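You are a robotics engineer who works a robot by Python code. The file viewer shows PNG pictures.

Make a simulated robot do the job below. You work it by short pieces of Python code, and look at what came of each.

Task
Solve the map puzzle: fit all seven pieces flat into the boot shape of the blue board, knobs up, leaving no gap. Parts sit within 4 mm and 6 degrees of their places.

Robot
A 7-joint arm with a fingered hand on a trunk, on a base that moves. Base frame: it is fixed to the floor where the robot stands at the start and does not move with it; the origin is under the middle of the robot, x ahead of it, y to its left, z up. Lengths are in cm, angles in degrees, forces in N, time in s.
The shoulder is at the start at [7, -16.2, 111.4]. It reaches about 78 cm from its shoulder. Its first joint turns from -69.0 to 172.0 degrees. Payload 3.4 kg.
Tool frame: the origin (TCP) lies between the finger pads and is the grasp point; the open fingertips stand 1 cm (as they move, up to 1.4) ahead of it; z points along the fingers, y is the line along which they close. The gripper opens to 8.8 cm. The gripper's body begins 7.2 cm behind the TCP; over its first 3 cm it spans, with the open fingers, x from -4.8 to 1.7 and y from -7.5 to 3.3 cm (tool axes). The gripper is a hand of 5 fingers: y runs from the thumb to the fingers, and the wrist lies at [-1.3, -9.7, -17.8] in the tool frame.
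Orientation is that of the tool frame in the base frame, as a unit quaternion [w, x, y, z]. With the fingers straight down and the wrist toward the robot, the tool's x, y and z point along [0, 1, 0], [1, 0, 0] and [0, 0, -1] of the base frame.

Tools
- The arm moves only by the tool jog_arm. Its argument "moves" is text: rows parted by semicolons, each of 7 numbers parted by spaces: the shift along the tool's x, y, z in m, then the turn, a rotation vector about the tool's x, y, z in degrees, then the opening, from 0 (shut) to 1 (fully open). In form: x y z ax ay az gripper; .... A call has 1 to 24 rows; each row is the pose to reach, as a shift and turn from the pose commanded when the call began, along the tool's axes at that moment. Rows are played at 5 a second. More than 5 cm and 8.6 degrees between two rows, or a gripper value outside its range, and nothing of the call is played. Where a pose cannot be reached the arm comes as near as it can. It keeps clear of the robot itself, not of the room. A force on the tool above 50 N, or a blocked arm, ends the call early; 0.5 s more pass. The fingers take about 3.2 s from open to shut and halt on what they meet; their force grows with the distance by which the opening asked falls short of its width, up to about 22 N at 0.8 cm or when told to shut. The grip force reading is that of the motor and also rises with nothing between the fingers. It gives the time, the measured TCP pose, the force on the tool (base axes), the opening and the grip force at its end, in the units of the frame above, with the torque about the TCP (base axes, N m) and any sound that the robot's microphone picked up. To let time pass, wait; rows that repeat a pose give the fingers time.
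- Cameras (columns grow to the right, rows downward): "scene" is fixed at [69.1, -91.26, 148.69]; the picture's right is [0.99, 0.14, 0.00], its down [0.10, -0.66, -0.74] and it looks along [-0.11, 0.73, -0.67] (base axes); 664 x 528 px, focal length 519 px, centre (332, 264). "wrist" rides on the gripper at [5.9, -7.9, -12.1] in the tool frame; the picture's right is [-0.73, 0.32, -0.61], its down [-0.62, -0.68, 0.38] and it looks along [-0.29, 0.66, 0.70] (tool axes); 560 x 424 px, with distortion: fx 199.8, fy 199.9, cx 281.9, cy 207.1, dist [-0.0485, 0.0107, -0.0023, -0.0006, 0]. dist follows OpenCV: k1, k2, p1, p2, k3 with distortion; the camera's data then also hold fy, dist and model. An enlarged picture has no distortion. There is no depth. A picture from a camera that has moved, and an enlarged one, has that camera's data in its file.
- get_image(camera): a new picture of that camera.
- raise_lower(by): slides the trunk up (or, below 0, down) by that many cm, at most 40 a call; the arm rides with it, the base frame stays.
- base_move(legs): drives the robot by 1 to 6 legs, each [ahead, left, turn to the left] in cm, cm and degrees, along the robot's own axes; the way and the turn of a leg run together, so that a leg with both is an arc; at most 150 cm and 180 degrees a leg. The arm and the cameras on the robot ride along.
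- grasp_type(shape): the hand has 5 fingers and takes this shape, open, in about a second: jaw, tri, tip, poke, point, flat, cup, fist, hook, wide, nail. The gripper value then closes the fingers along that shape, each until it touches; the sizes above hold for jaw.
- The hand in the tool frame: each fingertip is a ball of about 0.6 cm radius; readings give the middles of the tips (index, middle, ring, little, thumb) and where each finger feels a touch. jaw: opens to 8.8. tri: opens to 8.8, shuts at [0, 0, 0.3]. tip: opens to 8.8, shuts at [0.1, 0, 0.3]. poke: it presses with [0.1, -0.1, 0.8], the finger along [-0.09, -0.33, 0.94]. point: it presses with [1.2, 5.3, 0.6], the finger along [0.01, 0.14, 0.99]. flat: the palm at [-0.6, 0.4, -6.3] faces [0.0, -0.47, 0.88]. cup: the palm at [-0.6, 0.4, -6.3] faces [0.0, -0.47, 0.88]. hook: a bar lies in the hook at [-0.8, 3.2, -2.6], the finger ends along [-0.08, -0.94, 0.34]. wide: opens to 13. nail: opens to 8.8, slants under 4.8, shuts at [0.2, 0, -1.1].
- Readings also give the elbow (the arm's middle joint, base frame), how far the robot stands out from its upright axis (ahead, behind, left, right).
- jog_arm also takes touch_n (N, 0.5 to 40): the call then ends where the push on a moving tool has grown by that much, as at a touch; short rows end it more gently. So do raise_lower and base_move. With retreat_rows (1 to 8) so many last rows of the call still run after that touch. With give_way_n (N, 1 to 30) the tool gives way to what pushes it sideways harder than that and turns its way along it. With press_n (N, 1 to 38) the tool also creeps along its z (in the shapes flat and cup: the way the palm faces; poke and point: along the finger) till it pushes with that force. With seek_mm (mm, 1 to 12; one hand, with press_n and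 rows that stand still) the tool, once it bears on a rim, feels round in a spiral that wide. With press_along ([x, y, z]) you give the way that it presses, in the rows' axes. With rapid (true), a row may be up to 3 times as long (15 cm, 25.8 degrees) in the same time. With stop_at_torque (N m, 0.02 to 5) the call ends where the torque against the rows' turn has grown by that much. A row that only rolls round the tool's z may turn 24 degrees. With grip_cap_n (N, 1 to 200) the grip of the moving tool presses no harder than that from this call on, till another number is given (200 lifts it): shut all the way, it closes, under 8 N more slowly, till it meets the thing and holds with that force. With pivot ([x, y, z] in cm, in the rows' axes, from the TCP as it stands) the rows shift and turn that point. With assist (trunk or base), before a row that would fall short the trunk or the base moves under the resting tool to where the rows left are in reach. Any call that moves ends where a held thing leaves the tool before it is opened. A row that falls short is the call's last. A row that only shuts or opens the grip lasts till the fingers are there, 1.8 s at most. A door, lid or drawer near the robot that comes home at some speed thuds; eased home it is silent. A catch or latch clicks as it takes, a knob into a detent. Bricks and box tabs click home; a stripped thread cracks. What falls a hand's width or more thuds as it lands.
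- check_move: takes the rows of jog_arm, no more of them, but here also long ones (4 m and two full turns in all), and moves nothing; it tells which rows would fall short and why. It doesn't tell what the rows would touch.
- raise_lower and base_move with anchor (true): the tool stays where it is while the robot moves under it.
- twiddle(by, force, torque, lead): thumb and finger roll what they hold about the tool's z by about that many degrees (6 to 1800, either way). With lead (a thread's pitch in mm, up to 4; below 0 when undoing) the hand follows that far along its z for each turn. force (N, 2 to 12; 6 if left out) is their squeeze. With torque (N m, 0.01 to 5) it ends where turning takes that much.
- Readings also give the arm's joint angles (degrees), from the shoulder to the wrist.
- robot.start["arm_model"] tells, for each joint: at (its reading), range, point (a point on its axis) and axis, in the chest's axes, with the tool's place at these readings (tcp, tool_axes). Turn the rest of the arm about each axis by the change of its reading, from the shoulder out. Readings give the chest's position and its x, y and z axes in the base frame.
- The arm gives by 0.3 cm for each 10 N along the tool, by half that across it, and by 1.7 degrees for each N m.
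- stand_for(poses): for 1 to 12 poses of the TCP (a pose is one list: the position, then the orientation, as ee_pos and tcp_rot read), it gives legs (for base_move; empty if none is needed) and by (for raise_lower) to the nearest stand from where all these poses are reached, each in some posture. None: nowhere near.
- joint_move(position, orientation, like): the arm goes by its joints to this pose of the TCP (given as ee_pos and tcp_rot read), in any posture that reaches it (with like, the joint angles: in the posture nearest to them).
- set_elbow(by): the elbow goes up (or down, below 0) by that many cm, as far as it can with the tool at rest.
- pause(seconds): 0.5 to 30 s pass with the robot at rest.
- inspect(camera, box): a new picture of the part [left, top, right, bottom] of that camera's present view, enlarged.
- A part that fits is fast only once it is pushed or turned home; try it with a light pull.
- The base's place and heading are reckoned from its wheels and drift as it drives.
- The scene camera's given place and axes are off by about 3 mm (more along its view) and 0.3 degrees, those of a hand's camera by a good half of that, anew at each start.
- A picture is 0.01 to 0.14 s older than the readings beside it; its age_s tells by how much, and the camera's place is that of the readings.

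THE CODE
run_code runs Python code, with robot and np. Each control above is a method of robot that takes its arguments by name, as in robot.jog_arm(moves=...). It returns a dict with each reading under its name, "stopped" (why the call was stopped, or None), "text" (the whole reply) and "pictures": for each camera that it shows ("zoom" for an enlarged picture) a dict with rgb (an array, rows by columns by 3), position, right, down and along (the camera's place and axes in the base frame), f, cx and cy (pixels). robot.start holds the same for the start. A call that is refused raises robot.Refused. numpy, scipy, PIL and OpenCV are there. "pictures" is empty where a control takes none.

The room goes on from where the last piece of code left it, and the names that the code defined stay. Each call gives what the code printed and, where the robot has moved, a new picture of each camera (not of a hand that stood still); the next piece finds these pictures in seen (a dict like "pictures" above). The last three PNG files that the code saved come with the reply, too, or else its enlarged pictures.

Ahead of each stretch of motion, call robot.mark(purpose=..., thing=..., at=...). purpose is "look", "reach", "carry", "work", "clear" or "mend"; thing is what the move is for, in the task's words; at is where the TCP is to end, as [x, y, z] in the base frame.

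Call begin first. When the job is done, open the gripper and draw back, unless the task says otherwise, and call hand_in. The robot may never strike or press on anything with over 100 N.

Request:
begin()

```text
The code runs in /workdir/runs/start0.
time: 0.0
ee_pos: [35.11, -41.83, 111.52]
tcp_rot: [0.0, 0.706, 0.708, 0.002]
contact_force: [0.2, 0.3, -0.1]
moment: [0.01, -0.03, 0.02]
gripper_width: 8.77
grip_force: 0.1
shape: jaw
fingertips: [[0.51, 4.89, 0.22], [-0.92, 4.99, 0.34], [-2.27, 4.94, 0.0], [-3.61, 4.88, -1.6], [0.05, -4.93, 0.13]]
joint angles: [39.4, 120.0, -24.2, 111.1, 113.6, -61.7, 7.8]
elbow: [-0.22, -43.65, 124.02]
trunk travel left (down, up): [-60.1, 33.9]
robot x, y, heading: [0.2, 0.13, 0.3]
stands out: [41.6, 26.1, 26.1, 51.0]
chest position: [-0.01, -0.27, 111.41]
chest axes: [[1.0, 0.0, 0.0003], [0.0, 1.0, 0.0024], [-0.0003, -0.0024, 1.0]]
at 0 s; pictures: scene, wrist
```

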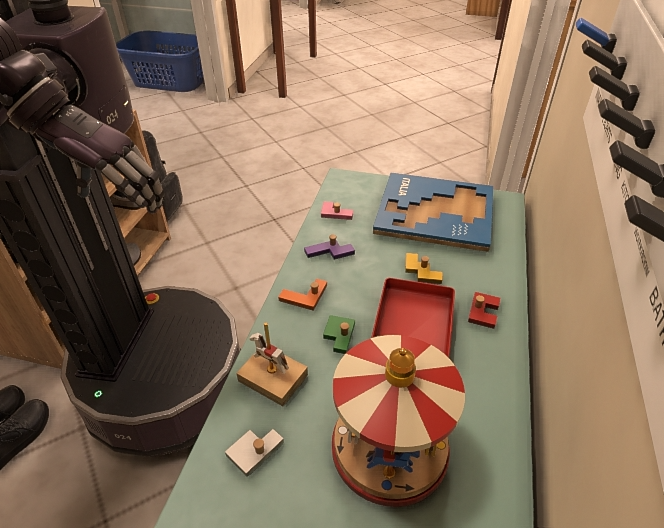

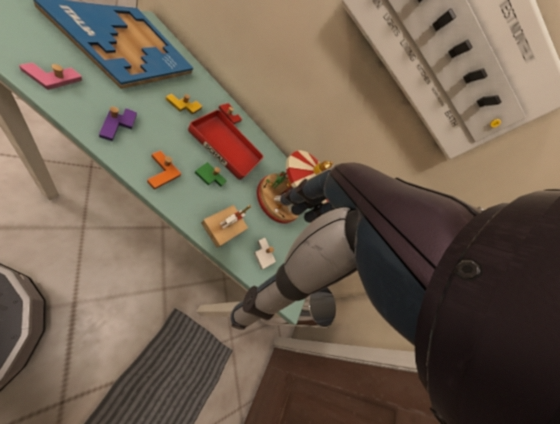

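```python
import numpy as np, cv2
from PIL import Image
print(robot.start.keys())
for k,v in robot.start.items():
    if k not in('pictures','text'): print(k,v)
for c,p in robot.start['pictures'].items():
    print(c,{k:v for k,v in p.items() if k!='rgb'})
r=robot.inspect(camera='scene',box=[365,155,505,265])
z=r['pictures']['zoom'];print({k:v for k,v in z.items() if k!='rgb'}, z['rgb'].shape)
Zboard=z
r=robot.inspect(camera='scene',box=[265,185,385,360]); Zleft=r['pictures']['zoom']
r=robot.inspect(camera='scene',box=[390,240,520,345]); Zright=r['pictures']['zoom']
print(r['text'])
```

```text
dict_keys(['stopped', 'text', 'time', 'ee_pos', 'tcp_rot', 'contact_force', 'moment', 'gripper_width', 'grip_force', 'shape', 'fingertips', 'joint angles', 'elbow', 'trunk travel left (down, up)', 'robot x, y, heading', 'stands out', 'chest position', 'chest axes', 'pictures', 'arm_model'])
stopped None
time 0.0
ee_pos [35.11, -41.83, 111.52]
tcp_rot [0.0, 0.706, 0.708, 0.002]
contact_force [0.2, 0.3, -0.1]
moment [0.01, -0.03, 0.02]
gripper_width 8.77
grip_force 0.1
shape jaw
fingertips [[0.51, 4.89, 0.22], [-0.92, 4.99, 0.34], [-2.27, 4.94, 0.0], [-3.61, 4.88, -1.6], [0.05, -4.93, 0.13]]
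joint angles [39.4, 120.0, -24.2, 111.1, 113.6, -61.7, 7.8]
elbow [-0.22, -43.65, 124.02]
trunk travel left (down, up) [-60.1, 33.9]
robot x, y, heading [0.2, 0.13, 0.3]
stands out [41.6, 26.1, 26.1, 51.0]
chest position [-0.01, -0.27, 111.41]
chest axes [[1.0, 0.0, 0.0003], [0.0, 1.0, 0.0024], [-0.0003, -0.0024, 1.0]]
arm_model {'at': [39.38, 119.97, -24.16, 111.07, 113.59, -61.67, 7.81], 'range': [[-66.0, 170.0], [-23.0, 147.0], [-147.0, 147.0], [2.0, 144.0], [-164.0, 164.0], [-81.0, 81.0], [-172.0, 172.0]], 'point': [[7.04, -9.24, 0.02], [7.04, -15.9, 0.04], [4.1, -23.92, 3.64], [-0.1, -43.21, 12.9], [8.22, -44.71, 15.46], [25.65, -42.56, 18.03], [28.96, -42.57, 13.64]], 'axis': [[0.0, -1.0, 0.0024], [-0.7732, -0.0015, -0.6342], [-0.3168, -0.8653, 0.3883], [-0.1847, 0.4579, 0.8696], [0.982, 0.121, 0.1449], [0.1096, -0.9904, 0.0846], [0.6014, -0.0017, -0.799]], 'slides': [False, False, False, False, False, False, False], 'tcp': [35.33, -41.35, 0.24], 'tool_axes': [[-0.001, 1.0, -0.0028], [1.0, 0.001, -0.0005], [-0.0005, -0.0028, -1.0]]}
scene {'position': array([ 69.1 , -91.26, 148.69]), 'right': array([0.9896, 0.1441, 0.    ]), 'down': array([ 0.0967, -0.6643, -0.7412]), 'along': array([-0.1068,  0.7334, -0.6713]), 'f': 519.2, 'cx': 332.0, 'cy': 264.0, 'age_s': 0.095}
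wrist {'position': array([ 27.34, -36.02, 123.67]), 'right': array([ 0.324 , -0.7262,  0.6064]), 'down': array([-0.6808, -0.624 , -0.3836]), 'along': array([ 0.6569, -0.2886, -0.6965]), 'f': 199.8, 'cx': 281.9, 'cy': 207.1, 'fy': 199.9, 'dist': array([-0.0485,  0.0107, -0.0023, -0.0006,  0.    ]), 'model': 'radial', 'age_s': 0.054}
{'position': array([ 69.1 , -91.26, 148.69]), 'right': array([0.9896, 0.1441, 0.    ]), 'down': array([ 0.0967, -0.6643, -0.7412]), 'along': array([-0.1068,  0.7334, -0.6713]), 'f': 2462.4, 'cx': -156.5, 'cy': 520.1, 'age_s': 0.095} (528, 664, 3)
5.03 times; it has an f, cx and cy of its own
at 0 s; pictures: 002_zoom.png, 003_zoom.png, 004_zoom.png
```

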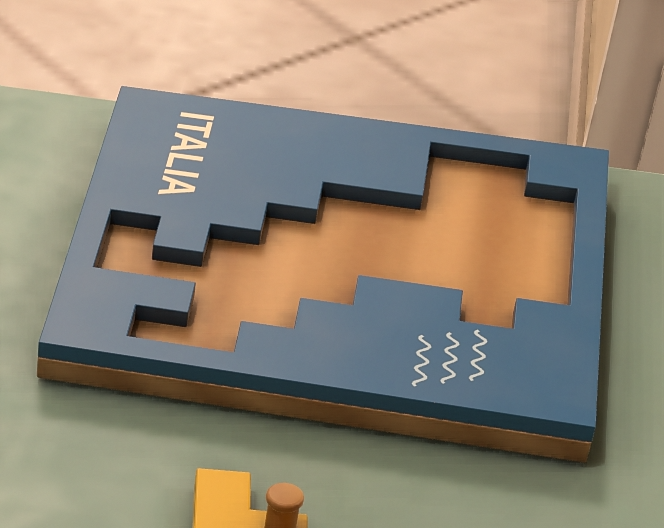

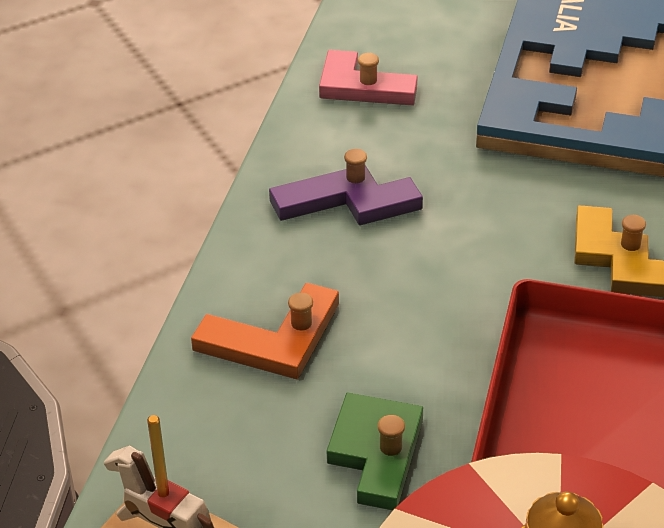

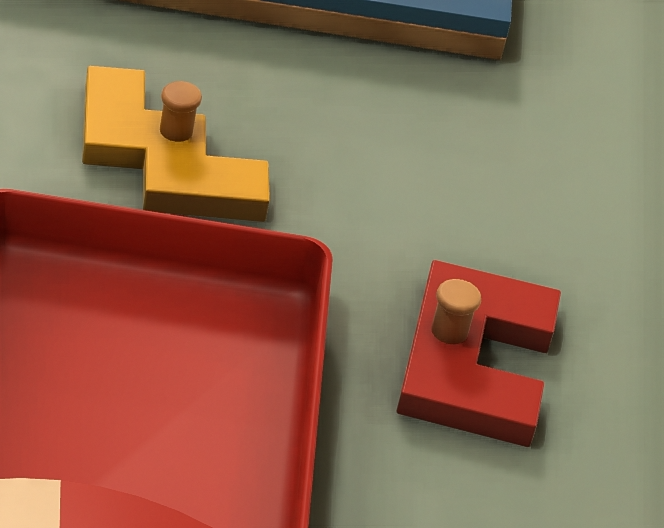

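```python
def zoom(cam,box):
    return robot.inspect(camera=cam,box=box)['pictures']['zoom']
S0=robot.start['pictures']['scene'];W0=robot.start['pictures']['wrist']
Wb=zoom('wrist',[10,0,210,150])
Wp=zoom('wrist',[135,130,315,280])
Zwhite=zoom('scene',[200,408,310,496])
for z in (Wb,Wp): print({k:v for k,v in z.items() if k!='rgb'}, z['rgb'].shape)
```

```text
{'position': array([ 27.34, -36.02, 123.67]), 'right': array([ 0.324 , -0.7262,  0.6064]), 'down': array([-0.6808, -0.624 , -0.3836]), 'along': array([ 0.6569, -0.2886, -0.6965]), 'f': 522.8, 'cx': 749.5, 'cy': 568.2, 'age_s': 0.054} (420, 560, 3)
{'position': array([ 27.34, -36.02, 123.67]), 'right': array([ 0.324 , -0.7262,  0.6064]), 'down': array([-0.6808, -0.624 , -0.3836]), 'along': array([ 0.6569, -0.2886, -0.6965]), 'f': 543.9, 'cx': 440.4, 'cy': 214.5, 'age_s': 0.054} (420, 560, 3)
at 0 s; pictures: 005_zoom.png, 006_zoom.png, 007_zoom.png
```

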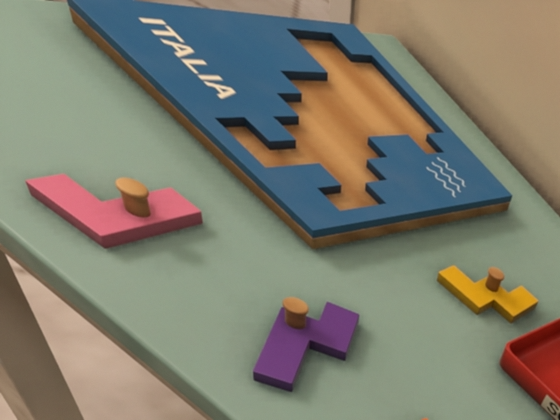

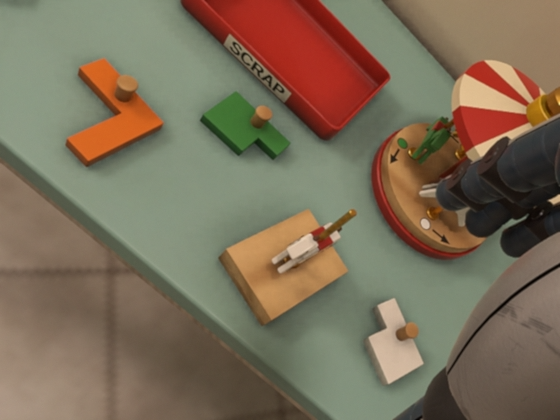

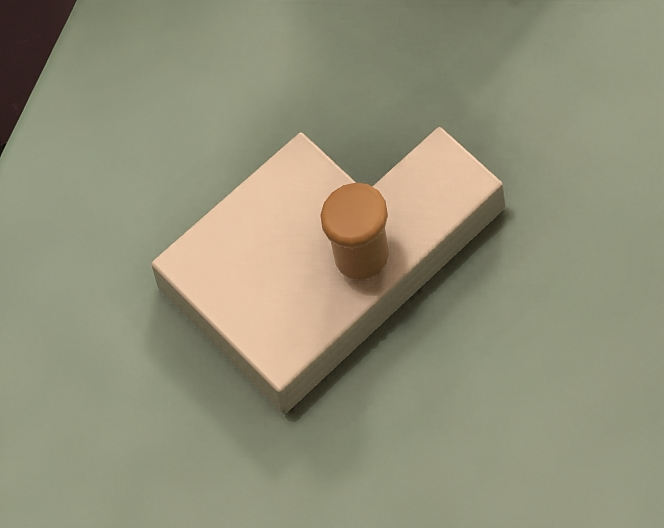

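```python
def ray(p,u,v):
    if 'dist' in p:
        K=np.array([[p['f'],0,p['cx']],[0,p.get('fy',p['f']),p['cy']],[0,0,1]])
        x,y=cv2.undistortPoints(np.array([[[u,v]]],float),K,np.array(p['dist'],float))[0,0]
    else: x,y=(u-p['cx'])/p['f'],(v-p['cy'])/p['f']
    d=np.array(p['along'])+x*np.array(p['right'])+y*np.array(p['down'])
    return np.array(p['position'],float),d/np.linalg.norm(d)
def onz(p,u,v,z):
    o,d=ray(p,u,v); return o+d*(z-o[2])/d[2]
def tri(*obs):
    A=np.zeros((3,3));b=np.zeros(3);R=[ray(*o) for o in obs]
    for o,d in R:
        M=np.eye(3)-np.outer(d,d);A+=M;b+=M@o
    x=np.linalg.solve(A,b)
    return x,[np.linalg.norm(np.cross(x-o,d)) for o,d in R]
def proj(p,X):
    X=np.atleast_2d(X)-np.array(p['position'])
    c=np.stack([X@p['right'],X@p['down'],X@p['along']],1)
    x,y=c[:,0]/c[:,2],c[:,1]/c[:,2]
    if 'dist' in p:
        k1,k2,p1,p2,k3=p['dist'];r2=x*x+y*y;g=1+k1*r2+k2*r2**2+k3*r2**3
        x,y=x*g+2*p1*x*y+p2*(r2+2*x*x),y*g+p1*(r2+2*y*y)+2*p2*x*y
    return np.stack([p['cx']+p['f']*x,p['cy']+p.get('fy',p['f'])*y],1)
np.set_printoptions(precision=2,suppress=True,linewidth=150)
print('board near-left top',tri((Zboard,39,342),(Wb,312,234)))
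print('board near-right top',tri((Zboard,596,427),(Wb,511,197)))
print('board near-left bottom',tri((Zboard,38,377),(Wb,313,249)))
print('pink knob',tri((Zleft,368.5,60),(Wb,132,187)))
print('purple knob',tri((Zleft,356,157),(Wb,295,305)))
print('yellow knob',tri((Zright,181,94),(Wb,497,272)))
print('orange knob',tri((Zleft,301,301),(Wp,126,83)))
print('green knob',tri((Zleft,391,425),(Wp,263,113)))
print('white knob',tri((Zwhite,354,212),(Wp,410,330)))
print('white corner',tri((Zwhite,281,391),(Wp,423,362)))
print('white corner',tri((Zwhite,152,264),(Wp,388,383)))
print('orange corner',tri((Zleft,299,366),(Wp,163,122)))
print('orange corner',tri((Zleft,192,338),(Wp,85,163)))
```

```text
board near-left top (array([65.12, -2.93, 79.71]), [np.float64(0.14393368600380257), np.float64(0.1439336860038093)])
board near-right top (array([89.6 , -5.5 , 79.82]), [np.float64(0.10940418124845235), np.float64(0.10940418124846357)])
board near-left bottom (array([65.24, -3.  , 77.91]), [np.float64(0.004976771202148114), np.float64(0.004976771202142671)])
pink knob (array([56.57,  2.82, 80.62]), [np.float64(0.05272889462178973), np.float64(0.05272889462181506)])
purple knob (array([57.28, -8.63, 80.66]), [np.float64(0.026833173912436434), np.float64(0.02683317391243094)])
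yellow knob (array([ 76.2 , -13.12,  81.05]), [np.float64(0.05164813286365199), np.float64(0.051648132863650845)])
orange knob (array([ 55.91, -23.29,  80.76]), [np.float64(0.058648832167066754), np.float64(0.05864883216708141)])
green knob (array([ 62.7 , -32.61,  80.87]), [np.float64(0.068693614959307), np.float64(0.0686936149592901)])
white knob (array([ 53.45, -56.  ,  80.93]), [np.float64(0.10310222767331932), np.float64(0.1031022276733499)])
white corner (array([ 52.49, -59.6 ,  79.12]), [np.float64(0.06628058812245045), np.float64(0.06628058812245358)])
white corner (array([ 48.6 , -57.  ,  79.05]), [np.float64(0.09391739892309434), np.float64(0.09391739892308891)])
orange corner (array([ 56.36, -27.  ,  78.86]), [np.float64(0.08673604820100411), np.float64(0.08673604820099944)])
orange corner (array([ 49.25, -25.42,  78.55]), [np.float64(0.17736390346426034), np.float64(0.1773639034642582)])
at 0 s; pictures: none, as the robot has not moved
```

```python
def rect(p,z,x0,x1,y0,y1,s=30):
    xs=np.arange(x0,x1,1/s);ys=np.arange(y1,y0,-1/s)
    X,Y=np.meshgrid(xs,ys)
    uv=proj(p,np.stack([X.ravel(),Y.ravel(),np.full(X.size,z)],1)).astype(np.float32)
    return cv2.remap(p['rgb'],uv[:,0].reshape(X.shape),uv[:,1].reshape(X.shape),cv2.INTER_CUBIC)
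Image.fromarray(rect(Zboard,79.7,62,96,-9,20)).save('rb.png')
def zat(X,w=110,cam='scene',ref=None):
    ref=ref or S0
    u,v=proj(ref,X)[0]; h=w*ref['rgb'].shape[0]/ref['rgb'].shape[1]
    return zoom(cam,[int(round(u-w/2)),int(round(v-h/2)),int(round(u+w/2)),int(round(v+h/2))])
kn={'pink':[56.57,2.82],'purple':[57.28,-8.63],'yellow':[76.2,-13.12],'orange':[55.91,-23.29],'green':[62.7,-32.61],'white':[53.45,-56]}
kn['red']=list(onz(Zright,459,294,80.9)[:2]);print(kn['red'])
ZP={k:zat([*v,79]) for k,v in kn.items()}
ims=[rect(ZP[k],78.9,v[0]-8,v[0]+8,v[1]-8,v[1]+8,20)[:320,:320] for k,v in kn.items()]
ims.append(np.zeros_like(ims[0]))
Image.fromarray(np.vstack([np.hstack(ims[:4]),np.hstack(ims[4:])])).save('rp.png')
```

```text
[np.float64(86.24215713914346), np.float64(-22.533590712144104)]
at 0 s; pictures: rb.png, rp.png
```

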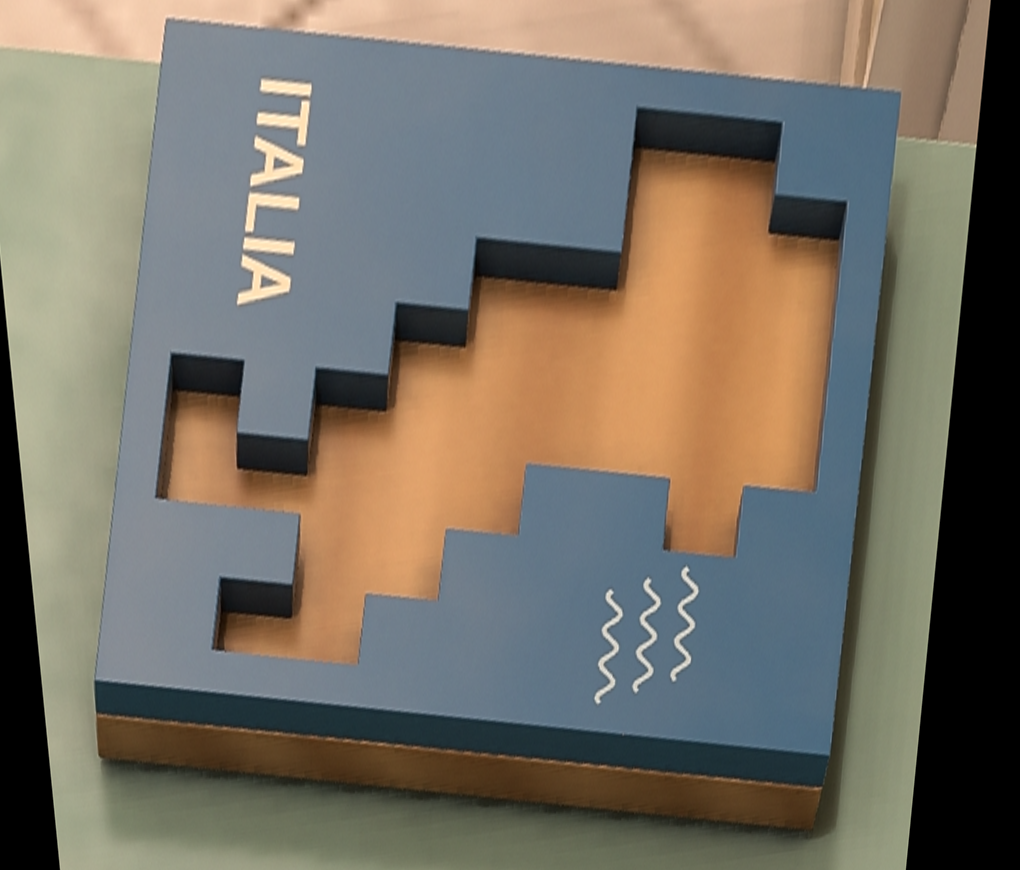

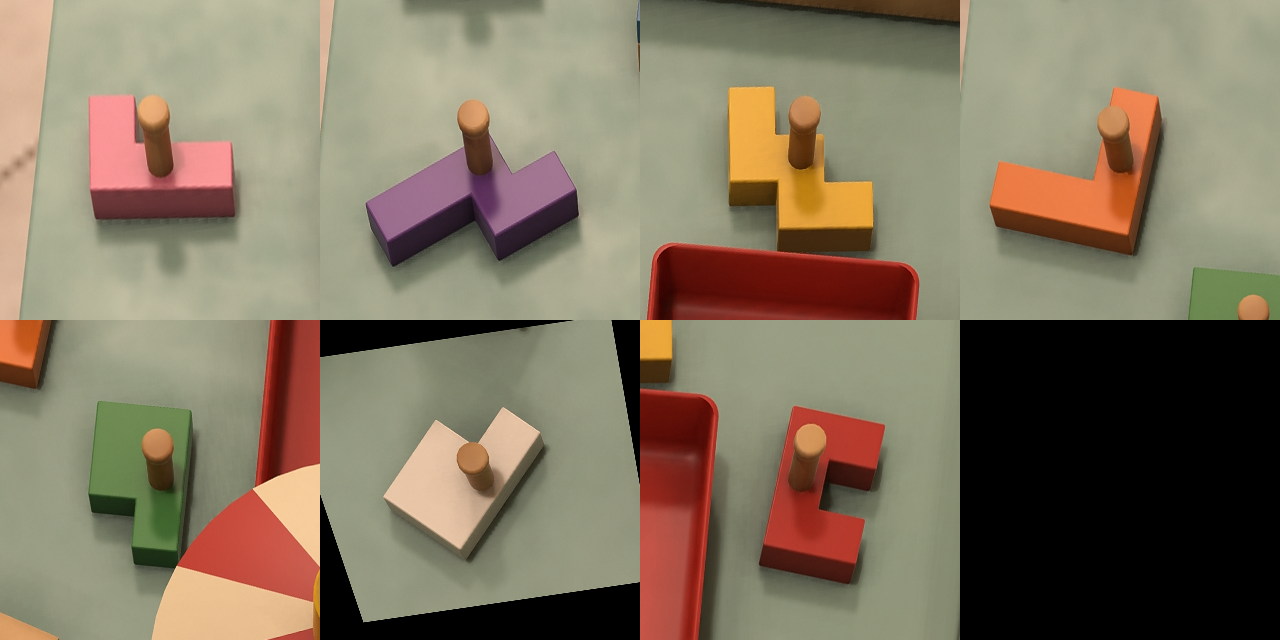

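```python
cols={0:[2,3],1:[0,2],2:range(0,4),3:range(1,5),4:range(2,6),5:range(3,6),6:range(3,8),7:range(2,8),8:range(3,7)}
B={(i,j) for i,js in cols.items() for j in js}
PC={'pink':[(-1,0),(0,0),(1,0),(-1,1)],'purple':[(-2,0),(-1,0),(0,0),(0,-1),(1,-1)],'yellow':[(-1,1),(-1,0),(0,0),(0,-1),(1,-1)],
'orange':[(0,1),(0,0),(0,-1),(-1,-1),(-2,-1)],'green':[(0,0),(0,1),(-1,1),(-1,0),(0,-1)],'white':[(0,1),(0,0),(0,-1),(-1,0),(-1,-1)],'red':[(0,0),(0,1),(1,1),(0,-1),(1,-1)]}
def rotc(c,k):
    for _ in range(k%4): c=[(-y,x) for x,y in c]
    return c
sols=[]
def solve(free,left,cur):
    if not left: sols.append(dict(cur));return
    t=min(free)
    for n in left:
        for k in range(4):
            c=rotc(PC[n],k);m=min(c);o=(t[0]-m[0],t[1]-m[1])
            s={(x+o[0],y+o[1]) for x,y in c}
            if s<=free: solve(free-s,[l for l in left if l!=n],cur+[(n,(k,o))])
solve(B,list(PC),[])
for s in sols:
    print(s)
    g={}
    for n,(k,o) in s.items():
        for x,y in rotc(PC[n],k): g[(x+o[0],y+o[1])]=(n[:2].upper() if (x,y)==(0,0) else n[:2])
    for j in range(7,-1,-1): print(' '.join(g.get((i,j),'..') for i in range(9)))
Image.fromarray(np.vstack([np.hstack([ZP[k]['rgb'][100:430,130:530] for k in ks]) for ks in (['pink','purple','yellow'],['orange','green','red'])])).save('a.png')
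```

```text
{'red': (1, (1, 2)), 'yellow': (1, (2, 1)), 'green': (0, (4, 3)), 'purple': (2, (5, 4)), 'pink': (2, (6, 3)), 'orange': (1, (7, 5)), 'white': (3, (7, 6))}
.. .. .. .. .. .. wh wh ..
.. .. .. .. .. .. wh WH wh
.. .. .. .. pu pu or OR or
.. .. .. gr gr PU pu pu or
re .. re gr GR pi PI pi or
re RE re ye gr .. .. pi ..
.. .. YE ye .. .. .. .. ..
.. ye ye .. .. .. .. .. ..
at 0 s; pictures: a.png
```

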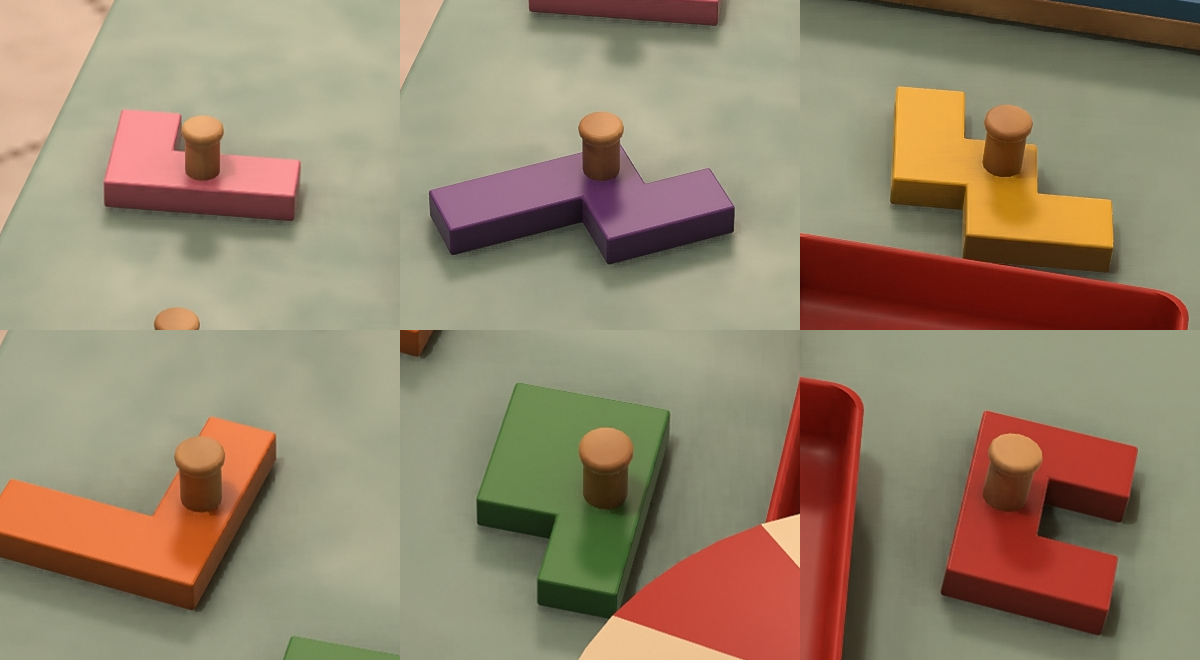

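```python
SOL=sols[0]
Za=zoom('scene',[225,300,480,510])
Wa=zoom('wrist',[190,90,360,250])
Zh=zoom('scene',[0,50,200,230])
for u,v in [(330,169),(156,527),(525,194),(533,527)]: print('table',onz(S0,u,v,77.7))
for u,v in [(386,279),(455,288),(373,335)]: print('tray',onz(S0,u,v,81))
print('tray corner',tri((Zleft,520,282),(Wb,504,348)))
```

```text
table [52.1  21.97 77.7 ]
table [ 42.43 -67.66  77.7 ]
table [99.92 17.64 77.7 ]
table [ 91.16 -60.56  77.7 ]
tray [ 68.99 -20.01  81.  ]
tray [ 81.77 -20.57  81.  ]
tray [ 67.75 -33.97  81.  ]
tray corner (array([ 69.19, -19.31,  80.42]), [np.float64(0.0831271684773636), np.float64(0.08312716847735707)])
at 0 s; pictures: 015_zoom.png, 016_zoom.png, 017_zoom.png
```

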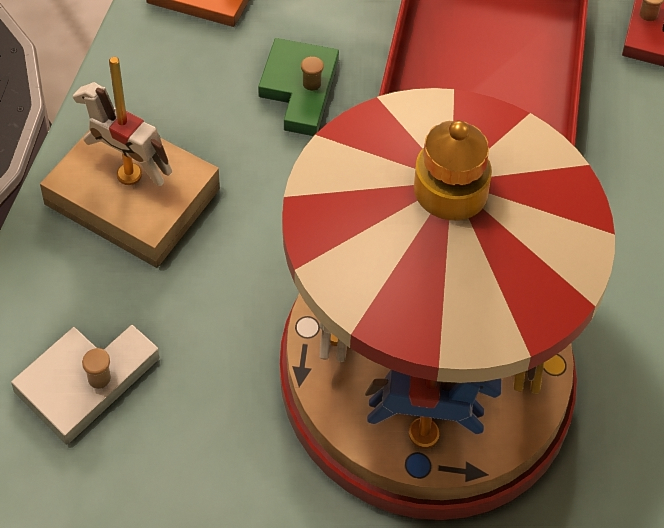

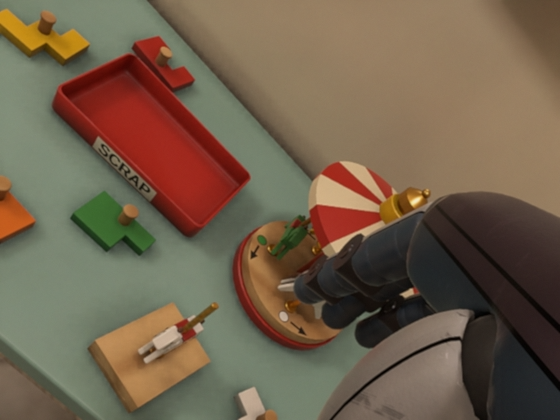

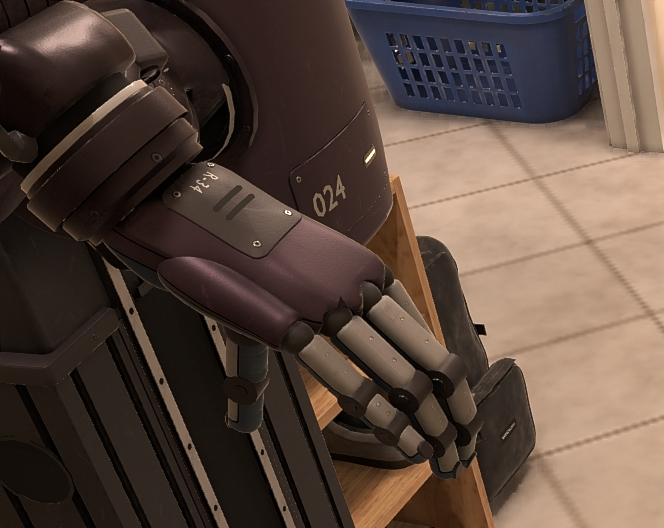

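```python
print('carousel top',tri((Za,458,129),(Wa,427,193)))
print('pole top',tri((Za,114,60),(Wa,216,305)))
print('red knob',tri((Zright,459,294),(Wa,166,52)))
from scipy.spatial.transform import Rotation as Rot
from scipy.optimize import least_squares
AM=robot.start['arm_model']
at=np.array(AM['at']);PT=np.array(AM['point']);AX=np.array(AM['axis']);AX/=np.linalg.norm(AX,axis=1)[:,None];RG=np.array(AM['range'])
def rod(a,t):
    K=np.array([[0,-a[2],a[1]],[a[2],0,-a[0]],[-a[1],a[0],0]]);return np.eye(3)+np.sin(t)*K+(1-np.cos(t))*K@K
def fk(q):
    R=np.eye(3);t=np.zeros(3);ps=[];axs=[]
    for i in range(7):
        ps.append(R@PT[i]+t);axs.append(R@AX[i])
        Ri=rod(AX[i],np.radians(q[i]-at[i]));ti=PT[i]-Ri@PT[i]
        t=R@ti+t;R=R@Ri
    return R@np.array(AM['tcp'])+t,R@np.array(AM['tool_axes']).T,np.array(ps),np.array(axs)
R0=np.array([[0,1,0],[1,0,0],[0,0,-1.]])
def Rz(a): return Rot.from_euler('z',a,degrees=True).as_matrix()
def Ryaw(a): return Rz(a)@R0
def ik(p,R,q0,margin=4,it=80):
    q=np.array(q0,float);lo=RG[:,0]+margin;hi=RG[:,1]-margin
    for _ in range(it):
        P,Rr,ps,axs=fk(q)
        e=np.r_[p-P,20*Rot.from_matrix(R@Rr.T).as_rotvec()]
        if np.linalg.norm(e)<0.02: return q,True
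        J=np.vstack([np.cross(axs,P-ps).T,20*axs.T])
        w=np.ones(7)
        for k in range(3):
            Jw=J*w;dq=np.degrees(Jw.T@np.linalg.solve(Jw@Jw.T+0.5*np.eye(6),e))
            bad=((q<=lo)&(dq<0))|((q>=hi)&(dq>0))
            if not bad.any():break
            w[bad]=0
        m=np.abs(dq).max()
        if m>15:dq*=15/m
        q=np.clip(q+dq,lo,hi)
    return q,False
print(fk(at)[0],fk(at)[2])
def yawrange(p,chest):
    pl=np.array(p)-chest
    best=None
    for y0 in (40,0,80):
        q,ok=ik(pl,Ryaw(y0),at)
        if ok:break
    if not ok:return None
    out=[]
    for s in(-5,5):
        qq=q;y=y0
        while abs(y-y0)<220:
            q2,ok=ik(pl,Ryaw(y+s),qq,it=40)
            if not ok:break
            qq=q2;y+=s
        out.append(y)
    return out
pts={'pink':[56.6,2.8,80],'purple':[57.3,-8.6,80],'yellow':[76.2,-13,80],'red':[86.2,-22.5,80],'white':[53.4,-56,80],'bWH':[86,8.5,81],'bPI':[83,2,81],'bRE':[70.5,2,81]}
for ch in ([0,0,111.4],[15,0,111.4],[20,10,111.4],[20,10,125],[20,10,135]):
    print(ch,{k:yawrange(v,np.array(ch)) for k,v in pts.items()})
```

```text
carousel top (array([ 71.76, -52.59, 100.71]), [np.float64(0.011670040977065052), np.float64(0.011670040977065558)])
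pole top (array([ 52.26, -42.93,  91.35]), [np.float64(0.05007958041749982), np.float64(0.05007958041750659)])
red knob (array([ 86.21, -22.65,  80.97]), [np.float64(0.028917676549730327), np.float64(0.02891767654970754)])
[ 35.33 -41.35   0.24] [[  7.04  -9.24   0.02]
 [  7.04 -15.9    0.04]
 [  4.1  -23.92   3.64]
 [ -0.1  -43.21  12.9 ]
 [  8.22 -44.71  15.46]
 [ 25.65 -42.56  18.03]
 [ 28.96 -42.57  13.64]]
[0, 0, 111.4] {'pink': None, 'purple': [-80, 110], 'yellow': None, 'red': None, 'white': [-95, 0], 'bWH': None, 'bPI': None, 'bRE': None}
[15, 0, 111.4] {'pink': [-65, 190], 'purple': [-55, 200], 'yellow': [-80, 85], 'red': None, 'white': [-120, 50], 'bWH': None, 'bPI': None, 'bRE': None}
[20, 10, 111.4] {'pink': [20, 260], 'purple': [5, 240], 'yellow': [-95, 95], 'red': None, 'white': [-145, 5], 'bWH': None, 'bPI': None, 'bRE': [-85, 140]}
[20, 10, 125] {'pink': [-45, 260], 'purple': [-60, 245], 'yellow': [-100, 70], 'red': None, 'white': None, 'bWH': None, 'bPI': None, 'bRE': [-45, 130]}
[20, 10, 135] {'pink': [-70, 260], 'purple': [-90, 260], 'yellow': [-60, 30], 'red': None, 'white': None, 'bWH': None, 'bPI': None, 'bRE': [-80, 85]}
at 0 s; pictures: none, as the robot has not moved
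```

```python
print('leg foot',onz(W0,48,199,0),onz(W0,58,194,0),'other leg',onz(W0,197,308,0),'mat',onz(W0,177,309,0),onz(W0,231,352,0),onz(W0,88,422,0))
Image.fromarray(rect(W0,0,-30,110,-130,60,5)).save('floor.png')
ang0={'pink':0.5,'purple':28,'yellow':0,'orange':-11,'green':-5,'white':-37,'red':-12}
bth=-5.7;bo=np.array([62+156/30,20-497/30])-(Rz(bth)@[0,4.8,0])[:2]
tgt={n:bo+(Rz(bth)@[(o[0]+.5)*2.4,(o[1]+.5)*2.4,0])[:2] for n,(k,o) in SOL.items()}
wrap=lambda a:(a+180)%360-180
dl={n:wrap(bth+90*k-ang0[n]) for n,(k,o) in SOL.items()}
print(tgt,dl)
# quick SRS model: margin (deg) of wrist bend and reach
def marg(p,yaws,sh,head):
    ys=np.radians(yaws);ty=np.stack([np.cos(ys),np.sin(ys),0*ys],1);tx=np.stack([-np.sin(ys),np.cos(ys),0*ys],1)
    w=np.array(p)-1.3*tx-9.7*ty+[0,0,17.8];hax=0.6*ty+[0,0,-0.8]
    d=w-sh;L=np.linalg.norm(d,axis=1);u=d/L[:,None]
    a=(31**2-26.3**2+L**2)/(2*L);r=np.sqrt(np.clip(31**2-a**2,0,None))
    rt=np.cross(u,[0,0,1]);rt/=np.linalg.norm(rt,axis=1)[:,None];up=np.cross(rt,u)
    best=np.full(len(ys),-99.)
    for sw in np.radians(np.arange(-45,61,15)):
        e=sh+u*a[:,None]+r[:,None]*(np.cos(sw)*rt+np.sin(sw)*up)
        f=(w-e);f/=np.linalg.norm(f,axis=1)[:,None]
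        best=np.maximum(best,81-np.degrees(np.arccos((f*hax).sum(1))))
    return np.minimum(np.minimum(best,(56.5-L)*4),(L-24)*3)
res=[]
ys=np.arange(-130,131,5)
for bx in (20,24,28,32):
  for by in range(-20,16,5):
    for hd in (0,15,30):
      for h in (111.4,118,124,130,136):
        sh=np.array([bx,by,h])+Rz(hd)@[7,-16.2,0]
        o={}
        for n in SOL:
            m=np.minimum.reduce([marg([*kn[n],80],ys,sh,hd),marg([*kn[n],87],ys,sh,hd),marg([*tgt[n],81],ys+dl[n],sh,hd),marg([*tgt[n],87],ys+dl[n],sh,hd)])
            o[n]=(int(m.max()),int(ys[m.argmax()]))
        res.append((min(v[0] for v in o.values()),bx,by,hd,h,o))
for bx in (20,24,28,32):
  for hd in (0,15,30):
    print(max([r for r in res if r[1]==bx and r[3]==hd],key=lambda r:r[0]))
```

```text
leg foot [52.11 18.37  0.  ] [56.1  17.97 -0.  ] other leg [ 44.88 -67.63   0.  ] mat [ 39.99 -58.73   0.  ] [ 34.11 -97.2    0.  ] [ -4.84 -54.08  -0.  ]
{'red': array([70.9 ,  4.27]), 'yellow': array([73.05,  1.64]), 'green': array([78.3 ,  5.94]), 'purple': array([80.93,  8.09]), 'pink': array([83.08,  5.47]), 'orange': array([85.95, 10.  ]), 'white': array([86.18, 12.39])} {'red': 96.30000000000001, 'yellow': 84.30000000000001, 'green': -0.6999999999999886, 'purple': 146.3, 'pink': 173.8, 'orange': 95.30000000000001, 'white': -58.69999999999999}
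(-4, 20, 5, 0, 111.4, {'red': (16, -20), 'yellow': (46, -20), 'green': (41, 20), 'purple': (13, -85), 'pink': (4, -110), 'orange': (8, -85), 'white': (-4, 35)})
(5, 20, 0, 15, 111.4, {'red': (33, -15), 'yellow': (37, -25), 'green': (43, 50), 'purple': (14, -85), 'pink': (7, -95), 'orange': (11, -110), 'white': (5, 40)})
(12, 20, 0, 30, 111.4, {'red': (42, -10), 'yellow': (32, 25), 'green': (43, 50), 'purple': (16, -120), 'pink': (13, -80), 'orange': (12, -130), 'white': (12, 20)})
(6, 24, 5, 0, 111.4, {'red': (31, -20), 'yellow': (38, 10), 'green': (46, 45), 'purple': (14, -95), 'pink': (9, 130), 'orange': (14, -115), 'white': (6, 30)})
(11, 24, 5, 15, 111.4, {'red': (42, -5), 'yellow': (32, 25), 'green': (43, 45), 'purple': (16, -130), 'pink': (14, -85), 'orange': (11, -130), 'white': (11, 15)})
(8, 24, 0, 30, 118, {'red': (43, 5), 'yellow': (33, 40), 'green': (44, 55), 'purple': (16, -130), 'pink': (25, -130), 'orange': (8, -130), 'white': (11, 15)})
(10, 28, 0, 0, 118, {'red': (40, -15), 'yellow': (34, 25), 'green': (40, 65), 'purple': (22, -130), 'pink': (15, -130), 'orange': (10, -115), 'white': (10, 50)})
(9, 28, -5, 15, 124, {'red': (42, -10), 'yellow': (33, 30), 'green': (37, 65), 'purple': (30, -130), 'pink': (22, -130), 'orange': (9, -110), 'white': (9, 60)})
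(9, 28, -5, 30, 124, {'red': (46, 10), 'yellow': (34, 55), 'green': (44, 80), 'purple': (23, -130), 'pink': (30, -130), 'orange': (9, -130), 'white': (12, 30)})
(8, 32, -5, 0, 124, {'red': (43, -10), 'yellow': (32, 25), 'green': (33, 70), 'purple': (29, -130), 'pink': (19, -130), 'orange': (8, -100), 'white': (8, 80)})
(8, 32, -5, 15, 124, {'red': (48, 20), 'yellow': (32, 55), 'green': (38, 90), 'purple': (27, -130), 'pink': (27, -130), 'orange': (8, -130), 'white': (15, 50)})
(7, 32, -10, 30, 130, {'red': (46, 5), 'yellow': (31, 40), 'green': (37, 75), 'purple': (36, -130), 'pink': (30, -130), 'orange': (13, -105), 'white': (7, 50)})
at 0 s; pictures: floor.png
```

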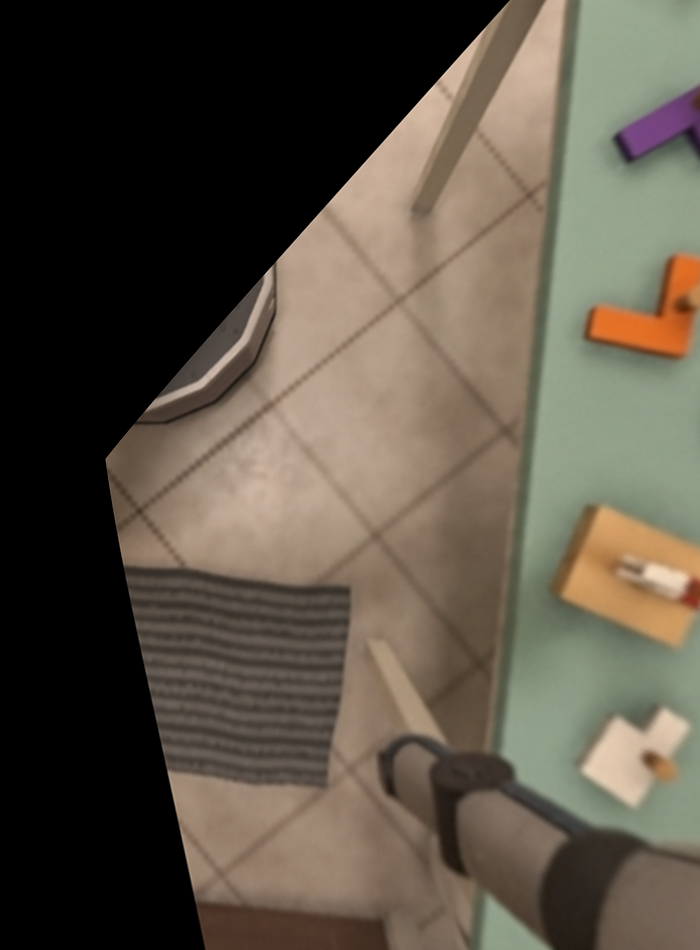

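```python
SH=PT[1];WR=PT[5]
q4s=np.arange(2,144.1,0.5)
W4=np.array([rod(AX[3],np.radians(q-at[3]))@(WR-PT[3])+PT[3]-SH for q in q4s]);L4=np.linalg.norm(W4,axis=1)
i0=L4.argmax();print(L4.max(),q4s[i0],L4.min())
TA=np.array(AM['tool_axes']).T
wt=TA.T@(WR-np.array(AM['tcp']));print(wt)
def rv(a,t): return Rot.from_rotvec(np.asarray(t)[:,None]*a).as_matrix()
def angabout(a,u,v):
    u=u-(u@a)[...,None]*a;v=v-(v@a)[...,None]*a
    return np.arctan2(np.cross(u,v)@a,(u*v).sum(-1))
def dec(R,a1,a2,a3):
    t=R@a3; c=t@a1
    A=a1@(a3-(a3@a2)*a2);Bc=a1@np.cross(a2,a3);C=(a3@a2)*(a1@a2)
    ph=np.arctan2(Bc,A);d=np.arccos(np.clip((c-C)/np.hypot(A,Bc),-1,1));out=[]
    for s in(1,-1):
        t2=ph+s*d;R2=rv(a2,t2);t1=angabout(a1,R2@a3,t);R3=(rv(a1,t1)@R2).transpose(0,2,1)@R
        t3=angabout(a3,np.broadcast_to(a2,t.shape),R3@a2);out.append(np.degrees(np.stack([t1,t2,t3],1)))
    return out
SW=np.radians(np.arange(-80,91,10))
def ikall(pl,yaws):
    Rs=Rot.from_euler('z',np.array(yaws,float)[:,None],degrees=True).as_matrix()@R0
    w=pl+Rs@wt-SH;L=np.linalg.norm(w,axis=1);q4=np.interp(-L,-L4[i0:],q4s[i0:])
    R4=rv(AX[3],np.radians(q4-at[3]));w0=R4@(WR-PT[3])+PT[3]-SH
    nz=lambda v:v/np.linalg.norm(v,axis=-1,keepdims=True)
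    u0=nz(w0);e0=PT[3]-SH;e0=nz(e0-(u0@e0)[:,None]*u0);F0=np.stack([u0,e0,np.cross(u0,e0)],2)
    u=nz(w);rt=nz(np.cross(u,[0,0,1]));up=np.cross(rt,u)
    e=np.cos(SW)[None,:,None]*rt[:,None]+np.sin(SW)[None,:,None]*up[:,None];uu=np.broadcast_to(u[:,None],e.shape)
    F=np.stack([uu,e,np.cross(uu,e)],3);Rsh=F@F0.transpose(0,2,1)[:,None]
    Rw=(Rsh@R4[:,None]).transpose(0,1,3,2)@(Rs@TA.T)[:,None]
    def pick(R,sl):
        c=[wrap(x+at[sl]) for x in dec(R.reshape(-1,3,3),*AX[sl])]
        m=[np.minimum(x-RG[sl,0],RG[sl,1]-x).min(1) for x in c]
        return np.where((m[0]>=m[1])[:,None],c[0],c[1]),np.maximum(*m)
    qa,ma=pick(Rsh,slice(0,3));qb,mb=pick(Rw,slice(4,7))
    m=np.minimum(ma,mb).reshape(len(L),-1)
    m=np.minimum(m,np.minimum((L4.max()-L)*5,144-q4)[:,None])
    q=np.concatenate([qa,np.repeat(q4,len(SW))[:,None],qb],1).reshape(len(L),-1,7)
    return q,m
q,m=ikall(np.array(AM['tcp']),[0]);print(np.c_[np.degrees(SW),q[0],m[0]]);print(fk(q[0,9])[:2])
ys=np.arange(-150,121,10)
import time;t0=time.time()
res=[]
for bx,by in [(22,5),(24,0),(27,-5),(22,-5),(29,-10),(24,-10),(30,-15),(24,-15)]:
  for hd in (0,20,40,60):
    for h in (111.4,118,124,130):
        o={}
        for n in SOL:
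            f=lambda p,y:ikall(Rz(-hd)@(np.array(p)-[bx,by,h]),y-hd)[1].max(1)
            m=np.minimum.reduce([f([*kn[n],80],ys),f([*kn[n],86],ys),f([*tgt[n],81],ys+dl[n]),f([*tgt[n],86],ys+dl[n])])
            o[n]=(int(m.max()),int(ys[m.argmax()]))
        res.append((min(v[0] for v in o.values()),min(v[0] for k,v in o.items() if k!='white'),bx,by,hd,h,o))
print(time.time()-t0)
for r in sorted(res,key=lambda r:-r[0])[:10]:print(r)
for r in sorted(res,key=lambda r:-r[1])[:8]:print(r)
```

```text
57.28335235716347 11.5 23.471605598873143
[ -1.25  -9.69 -17.78]
[[ -80.     51.12   56.99   24.85  111.02 -114.47  135.62 -172.66  -54.62]
 [ -70.     44.78   63.92   23.87  111.02 -106.94  127.39 -168.51  -46.39]
 [ -60.     36.63   70.85   24.89  111.02 -100.8   118.85 -165.99  -37.85]
 [ -50.     23.52   77.6    31.01  111.02  -95.46  110.15 -164.63  -29.15]
 [ -40.     -8.41   83.32   56.05  111.02  -90.57  101.36 -164.15  -20.36]
 [ -30.    100.43   96.38  -59.66  111.02  -85.83   92.57 -164.42  -11.57]
 [ -20.     65.75  101.93  -31.87  111.02  -81.04   83.84 -165.43   -2.84]
 [ -10.     51.99  108.65  -25.09  111.02  104.05  -75.22   12.8     5.78]
 [   0.     43.64  115.57  -23.85  111.02  109.7   -66.81   10.1    14.19]
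 [  10.     37.21  122.5   -24.73  111.02  116.24  -58.71    6.24   22.29]
 [  20.     31.6   129.35  -26.69  111.02  124.11  -51.1     0.84   17.65]
 [  30.     26.34  136.06  -29.33  111.02  133.93  -44.25   -6.64   10.94]
 [  40.     21.2   142.58  -32.49  111.02  146.37  -38.6   -16.85    4.42]
 [  50.     16.03  148.85  -36.08  111.02  -18.2    34.73  149.88   -1.85]
 [  60.     10.72  154.83  -40.09  111.02   -0.52   33.29  134.33   -7.83]
 [  70.      5.2   160.45  -44.5   111.02   17.23   34.57  118.72  -13.45]
 [  80.    179.4    14.36  130.68  111.02   32.82   38.32  105.28   -9.4 ]
 [  90.    173.29    9.67  125.44  111.02   45.43   43.88   94.9    -3.29]]
(array([ 35.33, -41.35,   0.24]), array([[ 0.,  1., -0.],
       [ 1.,  0.,  0.],
       [ 0.,  0., -1.]]))
4.837634801864624
(8, 10, 30, -15, 60, 130, {'red': (44, 40), 'yellow': (26, 50), 'green': (10, 50), 'purple': (19, -130), 'pink': (23, -150), 'orange': (13, -120), 'white': (8, 20)})
(7, 11, 24, -10, 60, 124, {'red': (39, 30), 'yellow': (32, 50), 'green': (14, 20), 'purple': (14, -150), 'pink': (17, -150), 'orange': (11, -130), 'white': (7, 10)})
(6, 6, 22, -5, 40, 118, {'red': (38, 10), 'yellow': (28, 40), 'green': (33, 90), 'purple': (6, -150), 'pink': (13, -150), 'orange': (7, -140), 'white': (9, 40)})
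(6, 12, 29, -10, 60, 130, {'red': (37, 40), 'yellow': (36, 60), 'green': (12, 40), 'purple': (15, -130), 'pink': (22, -150), 'orange': (14, -120), 'white': (6, 0)})
(5, 7, 24, 0, 40, 118, {'red': (35, 10), 'yellow': (28, 40), 'green': (26, 80), 'purple': (9, -150), 'pink': (12, -140), 'orange': (7, -130), 'white': (5, 10)})
(5, 9, 24, 0, 40, 124, {'red': (41, 10), 'yellow': (32, 30), 'green': (22, 110), 'purple': (9, -150), 'pink': (15, -150), 'orange': (11, -140), 'white': (5, 0)})
(5, 5, 27, -5, 40, 124, {'red': (41, 20), 'yellow': (29, 50), 'green': (35, 110), 'purple': (13, -140), 'pink': (14, -150), 'orange': (5, -140), 'white': (6, 10)})
(5, 7, 22, -5, 40, 124, {'red': (45, 0), 'yellow': (33, 30), 'green': (36, 80), 'purple': (11, -150), 'pink': (16, -150), 'orange': (7, -140), 'white': (5, 20)})
(5, 9, 29, -10, 40, 130, {'red': (47, 20), 'yellow': (33, 50), 'green': (36, 90), 'purple': (15, -140), 'pink': (19, -150), 'orange': (9, -130), 'white': (5, 30)})
(5, 6, 29, -10, 60, 124, {'red': (38, 40), 'yellow': (29, 70), 'green': (11, 40), 'purple': (11, -140), 'pink': (19, -150), 'orange': (6, -140), 'white': (5, 10)})
(-10, 19, 22, -5, 60, 130, {'red': (28, -10), 'yellow': (31, 40), 'green': (21, 20), 'purple': (19, -150), 'pink': (19, -150), 'orange': (19, -100), 'white': (-10, -10)})
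(-2, 16, 24, -10, 60, 130, {'red': (33, 10), 'yellow': (32, 50), 'green': (16, 30), 'purple': (19, -140), 'pink': (23, -150), 'orange': (17, -120), 'white': (-2, 10)})
(-17, 15, 22, 5, 40, 130, {'red': (18, -30), 'yellow': (42, 0), 'green': (23, 10), 'purple': (15, -150), 'pink': (15, -150), 'orange': (17, -130), 'white': (-17, -20)})
(0, 15, 27, -5, 60, 130, {'red': (33, 20), 'yellow': (41, 50), 'green': (15, 30), 'purple': (19, -140), 'pink': (26, -150), 'orange': (16, -110), 'white': (0, -20)})
(-10, 14, 24, 0, 40, 130, {'red': (32, -30), 'yellow': (38, 20), 'green': (23, 10), 'purple': (14, -150), 'pink': (19, -150), 'orange': (14, -30), 'white': (-10, 0)})
(-13, 13, 24, 0, 60, 130, {'red': (27, -20), 'yellow': (32, 30), 'green': (20, 10), 'purple': (22, -150), 'pink': (19, -150), 'orange': (13, -140), 'white': (-13, -30)})
(0, 13, 27, -5, 40, 130, {'red': (43, 0), 'yellow': (36, 40), 'green': (30, 100), 'purple': (16, -150), 'pink': (17, -150), 'orange': (13, -130), 'white': (0, 10)})
(3, 13, 22, -5, 60, 124, {'red': (33, 10), 'yellow': (34, 40), 'green': (18, 10), 'purple': (17, -150), 'pink': (17, -150), 'orange': (13, -120), 'white': (3, -10)})
at 0 s; pictures: none, as the robot has not moved
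```

```python
ys=np.arange(-135,196,15)
def show(bx,by,hd,h):
    print('STAND',bx,by,hd,h);print('          ',' '.join('%4d'%y for y in ys))
    f=lambda p,y:ikall(Rz(-hd)@(np.array(p)-[bx,by,h]),y-hd)[1].max(1)
    for n in SOL:
        print('%-6s pik'%n,' '.join('%4d'%x for x in np.minimum(f([*kn[n],80],ys),f([*kn[n],85],ys))))
    for n in ('red','green','pink','white'):
        print('%-6s plc'%n,' '.join('%4d'%x for x in np.minimum(f([*tgt[n],81],ys),f([*tgt[n],85],ys))))
show(26,-3,20,120);show(26,-3,20,130);show(26,-3,35,130);show(24,0,45,130)
```

```text
STAND 26 -3 20 120
           -135 -120 -105  -90  -75  -60  -45  -30  -15    0   15   30   45   60   75   90  105  120  135  150  165  180  195
red    pik  -10   -3    3    3    8    7   14   18   28   40   44   46   36   25   13    2   -7  -15  -21  -25  -26  -24  -21
yellow pik    0    0    0    0    1    3    3    3   10   17   24   27   32   37   43   40   30   22   14    9    3    1    1
green  pik    3    1    0   -1   -2    0    6    7    9   13   17   23   28   34   39   41   22   22   16   12    9    7    6
purple pik    8    4    3    1    0   -3   -7  -11  -12   -5    0    0    0    0    3    7   12   16   19   22   21   14   14
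pink   pik   10    7    7    6    5    4    2   -1   -4   -7   -7   -5    0    2    5    9   14   19   24   28   26   21   16
orange pik   -1   -3   -3   -8  -11  -13   -5    0    0    0    0    1    5   10   14   17   20   22   24   16    8    6    5
white  pik   31   37   31   15   18   19   21   21   21   17   15   14    9    6   -2  -15  -16  -14   -4    2    7    3   20
red    plc    0    0    2    2    2    2    2    3    6    6   12   19   25   28   33   39   42   33   28   21   12    8    3
green  plc  -21  -14   -6   -2    2    3    4    9    9   15   19   28   38   43   45   44   34   23   12    3  -11  -19  -21
pink   plc  -24  -19  -13   -4    0    4    7   11   13   19   27   33   43   45   36   25   13    2   -7  -16  -23  -27  -29
white  plc  -54  -49  -41  -32  -21   -9    2   13   17   22   30   33   29   22   13    2   -9  -21  -31  -41  -49  -54  -57
STAND 26 -3 20 130
           -135 -120 -105  -90  -75  -60  -45  -30  -15    0   15   30   45   60   75   90  105  120  135  150  165  180  195
red    pik  -28  -19   -9    1   11   17   21   29   33   31   27   19   10    0  -10  -20  -29  -37  -42  -46  -47  -46  -42
yellow pik    4    4    4    5    7    8    8    9   16   25   37   43   47   48   38   29   20   12    5    0   -4   -6   -6
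green  pik    6    4    2    4    4    5   12   20   26   27   28   25   23   23   27   40   33   26   21   18   14   10    8
purple pik   12    8    5    1   -1   -3   -6  -10    0   13   13   14   15   18   21   25   29   32   36   32   25   19   17
pink   pik   11    9    6    4    1    0   -1   -3   -5   -6    3   12   17   20   23   26   30   35   39   34   26   25   18
orange pik   10    6    1   -3   -4   -2   12   12   13   14   17   20   23   24   30   34   36   38   36   30   24   19   15
white  pik   11    6   25   13   20   26   28   28   25   21   11    1   -7  -14  -19  -23  -24  -22  -19  -13   -5    3   13
red    plc   -3    0    0    2    4    5    4    4    5   10   15   25   37   44   49   48   39   30   21   13    6    2   -6
green  plc  -28  -23  -16   -8    1    7    8   10   15   18   27   36   44   38   29   20    9    0  -10  -18  -24  -29  -31
pink   plc  -45  -39  -32  -23  -12   -2    8   15   19   25   32   31   27   20   11    1   -9  -19  -29  -37  -43  -47  -49
white  plc  -73  -68  -61  -52  -42  -31  -20   -9   -1    5    8    8    5    0   -9  -19  -30  -41  -51  -60  -68  -73  -75
STAND 26 -3 35 130
           -135 -120 -105  -90  -75  -60  -45  -30  -15    0   15   30   45   60   75   90  105  120  135  150  165  180  195
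red    pik  -17   -7    2   12   15   19   25   32   40   38   33   25   15    5   -4  -14  -23  -30  -34  -37  -38  -35  -31
yellow pik    7    5    5    5    5    6    7   10   16   26   35   38   43   49   45   36   28   20   15   11    9    8    7
green  pik   13   10    8   11    8   10   15   22   23   23   24   19   19   15   34    9   32    8   18   23   22   15   15
purple pik   12    8    4    1    0   -2   -9   -8    7   10   10   11   13   16   19   22   25   28   31   33   32   26   21
pink   pik   14   13    9    6    3    0   -2   -5   -7   -8    5   14   14   15   18   21   24   28   32   36   33   28   21
orange pik   14   10    3    2   -3    5   11   12   13   13   15   16   16   13   15   18   37   15    9   22   31   27   23
white  pik    2    4    7   16   23   28   28   27   18    8   -2  -11  -20  -27  -31  -34  -34  -32  -27  -21  -13   -3    6
red    plc    5    5    5    5    5    5    5    4    4    5   12   23   33   36   41   46   48   44   34   28   19   15   10
green  plc  -10   -5    0    3    4    7    9    9   10   17   23   35   45   52   44   34   24   14    5   -2   -8  -12  -13
pink   plc  -27  -21  -13   -4    4    9   12   11   17   23   31   41   42   35   26   16    5   -4  -13  -21  -27  -30  -31
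white  plc  -54  -48  -41  -32  -22  -11   -1    8   16   22   25   25   21   15    6   -3  -14  -24  -34  -43  -50  -54  -57
STAND 24 0 45 130
           -135 -120 -105  -90  -75  -60  -45  -30  -15    0   15   30   45   60   75   90  105  120  135  150  165  180  195
red    pik  -22  -12   -1    8   17   25   30   33   32   28   21   12    2   -7  -18  -27  -35  -42  -46  -47  -47  -44  -38
yellow pik    9   10    8    6    6    8   10   17   25   35   30   33   30   45   35   26   18   12    7    4    3    5    6
green  pik   22   14   20   24    7   11   20   23   23   23   23   17   15   13    9    7    5   12   12   15   19    4    2
purple pik   16   11    7    1    0   -5   -3    8   10   11   12   14   17   20   24   15   14   32   34   35   33   28   24
pink   pik   16   12    8    4    1    0   -2   -7   -9    5   12   12   13   15   17   20   24   27   31   34   35   29   25
orange pik   20   14   12    6    2    6   15   10   11   11   12   16   16   10   10    6    4    5   44   29   28   35    4
white  pik    4    8   14   21   22   19   13    4   -5  -15  -26  -36  -45  -52  -56  -59  -59  -56  -52  -45  -36  -26  -15
red    plc    7    6    6    6    5    4    3    3    4    9   16   29   32   36   40   46   52   45   34   25   21   15   12
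green  plc   -5    2    6    5    6    7    9   12   12   19   29   40   47   52   44   34   24   15    7    0   -4   -6   -7
pink   plc  -19  -12   -4    5    7   10   13   15   19   27   37   48   43   35   26   15    5   -3  -12  -19  -23  -26  -26
white  plc  -44  -38  -30  -20  -10    0   10   16   22   29   33   31   26   19   10    0  -10  -21  -30  -38  -44  -47  -49
at 0 s; pictures: none, as the robot has not moved
```

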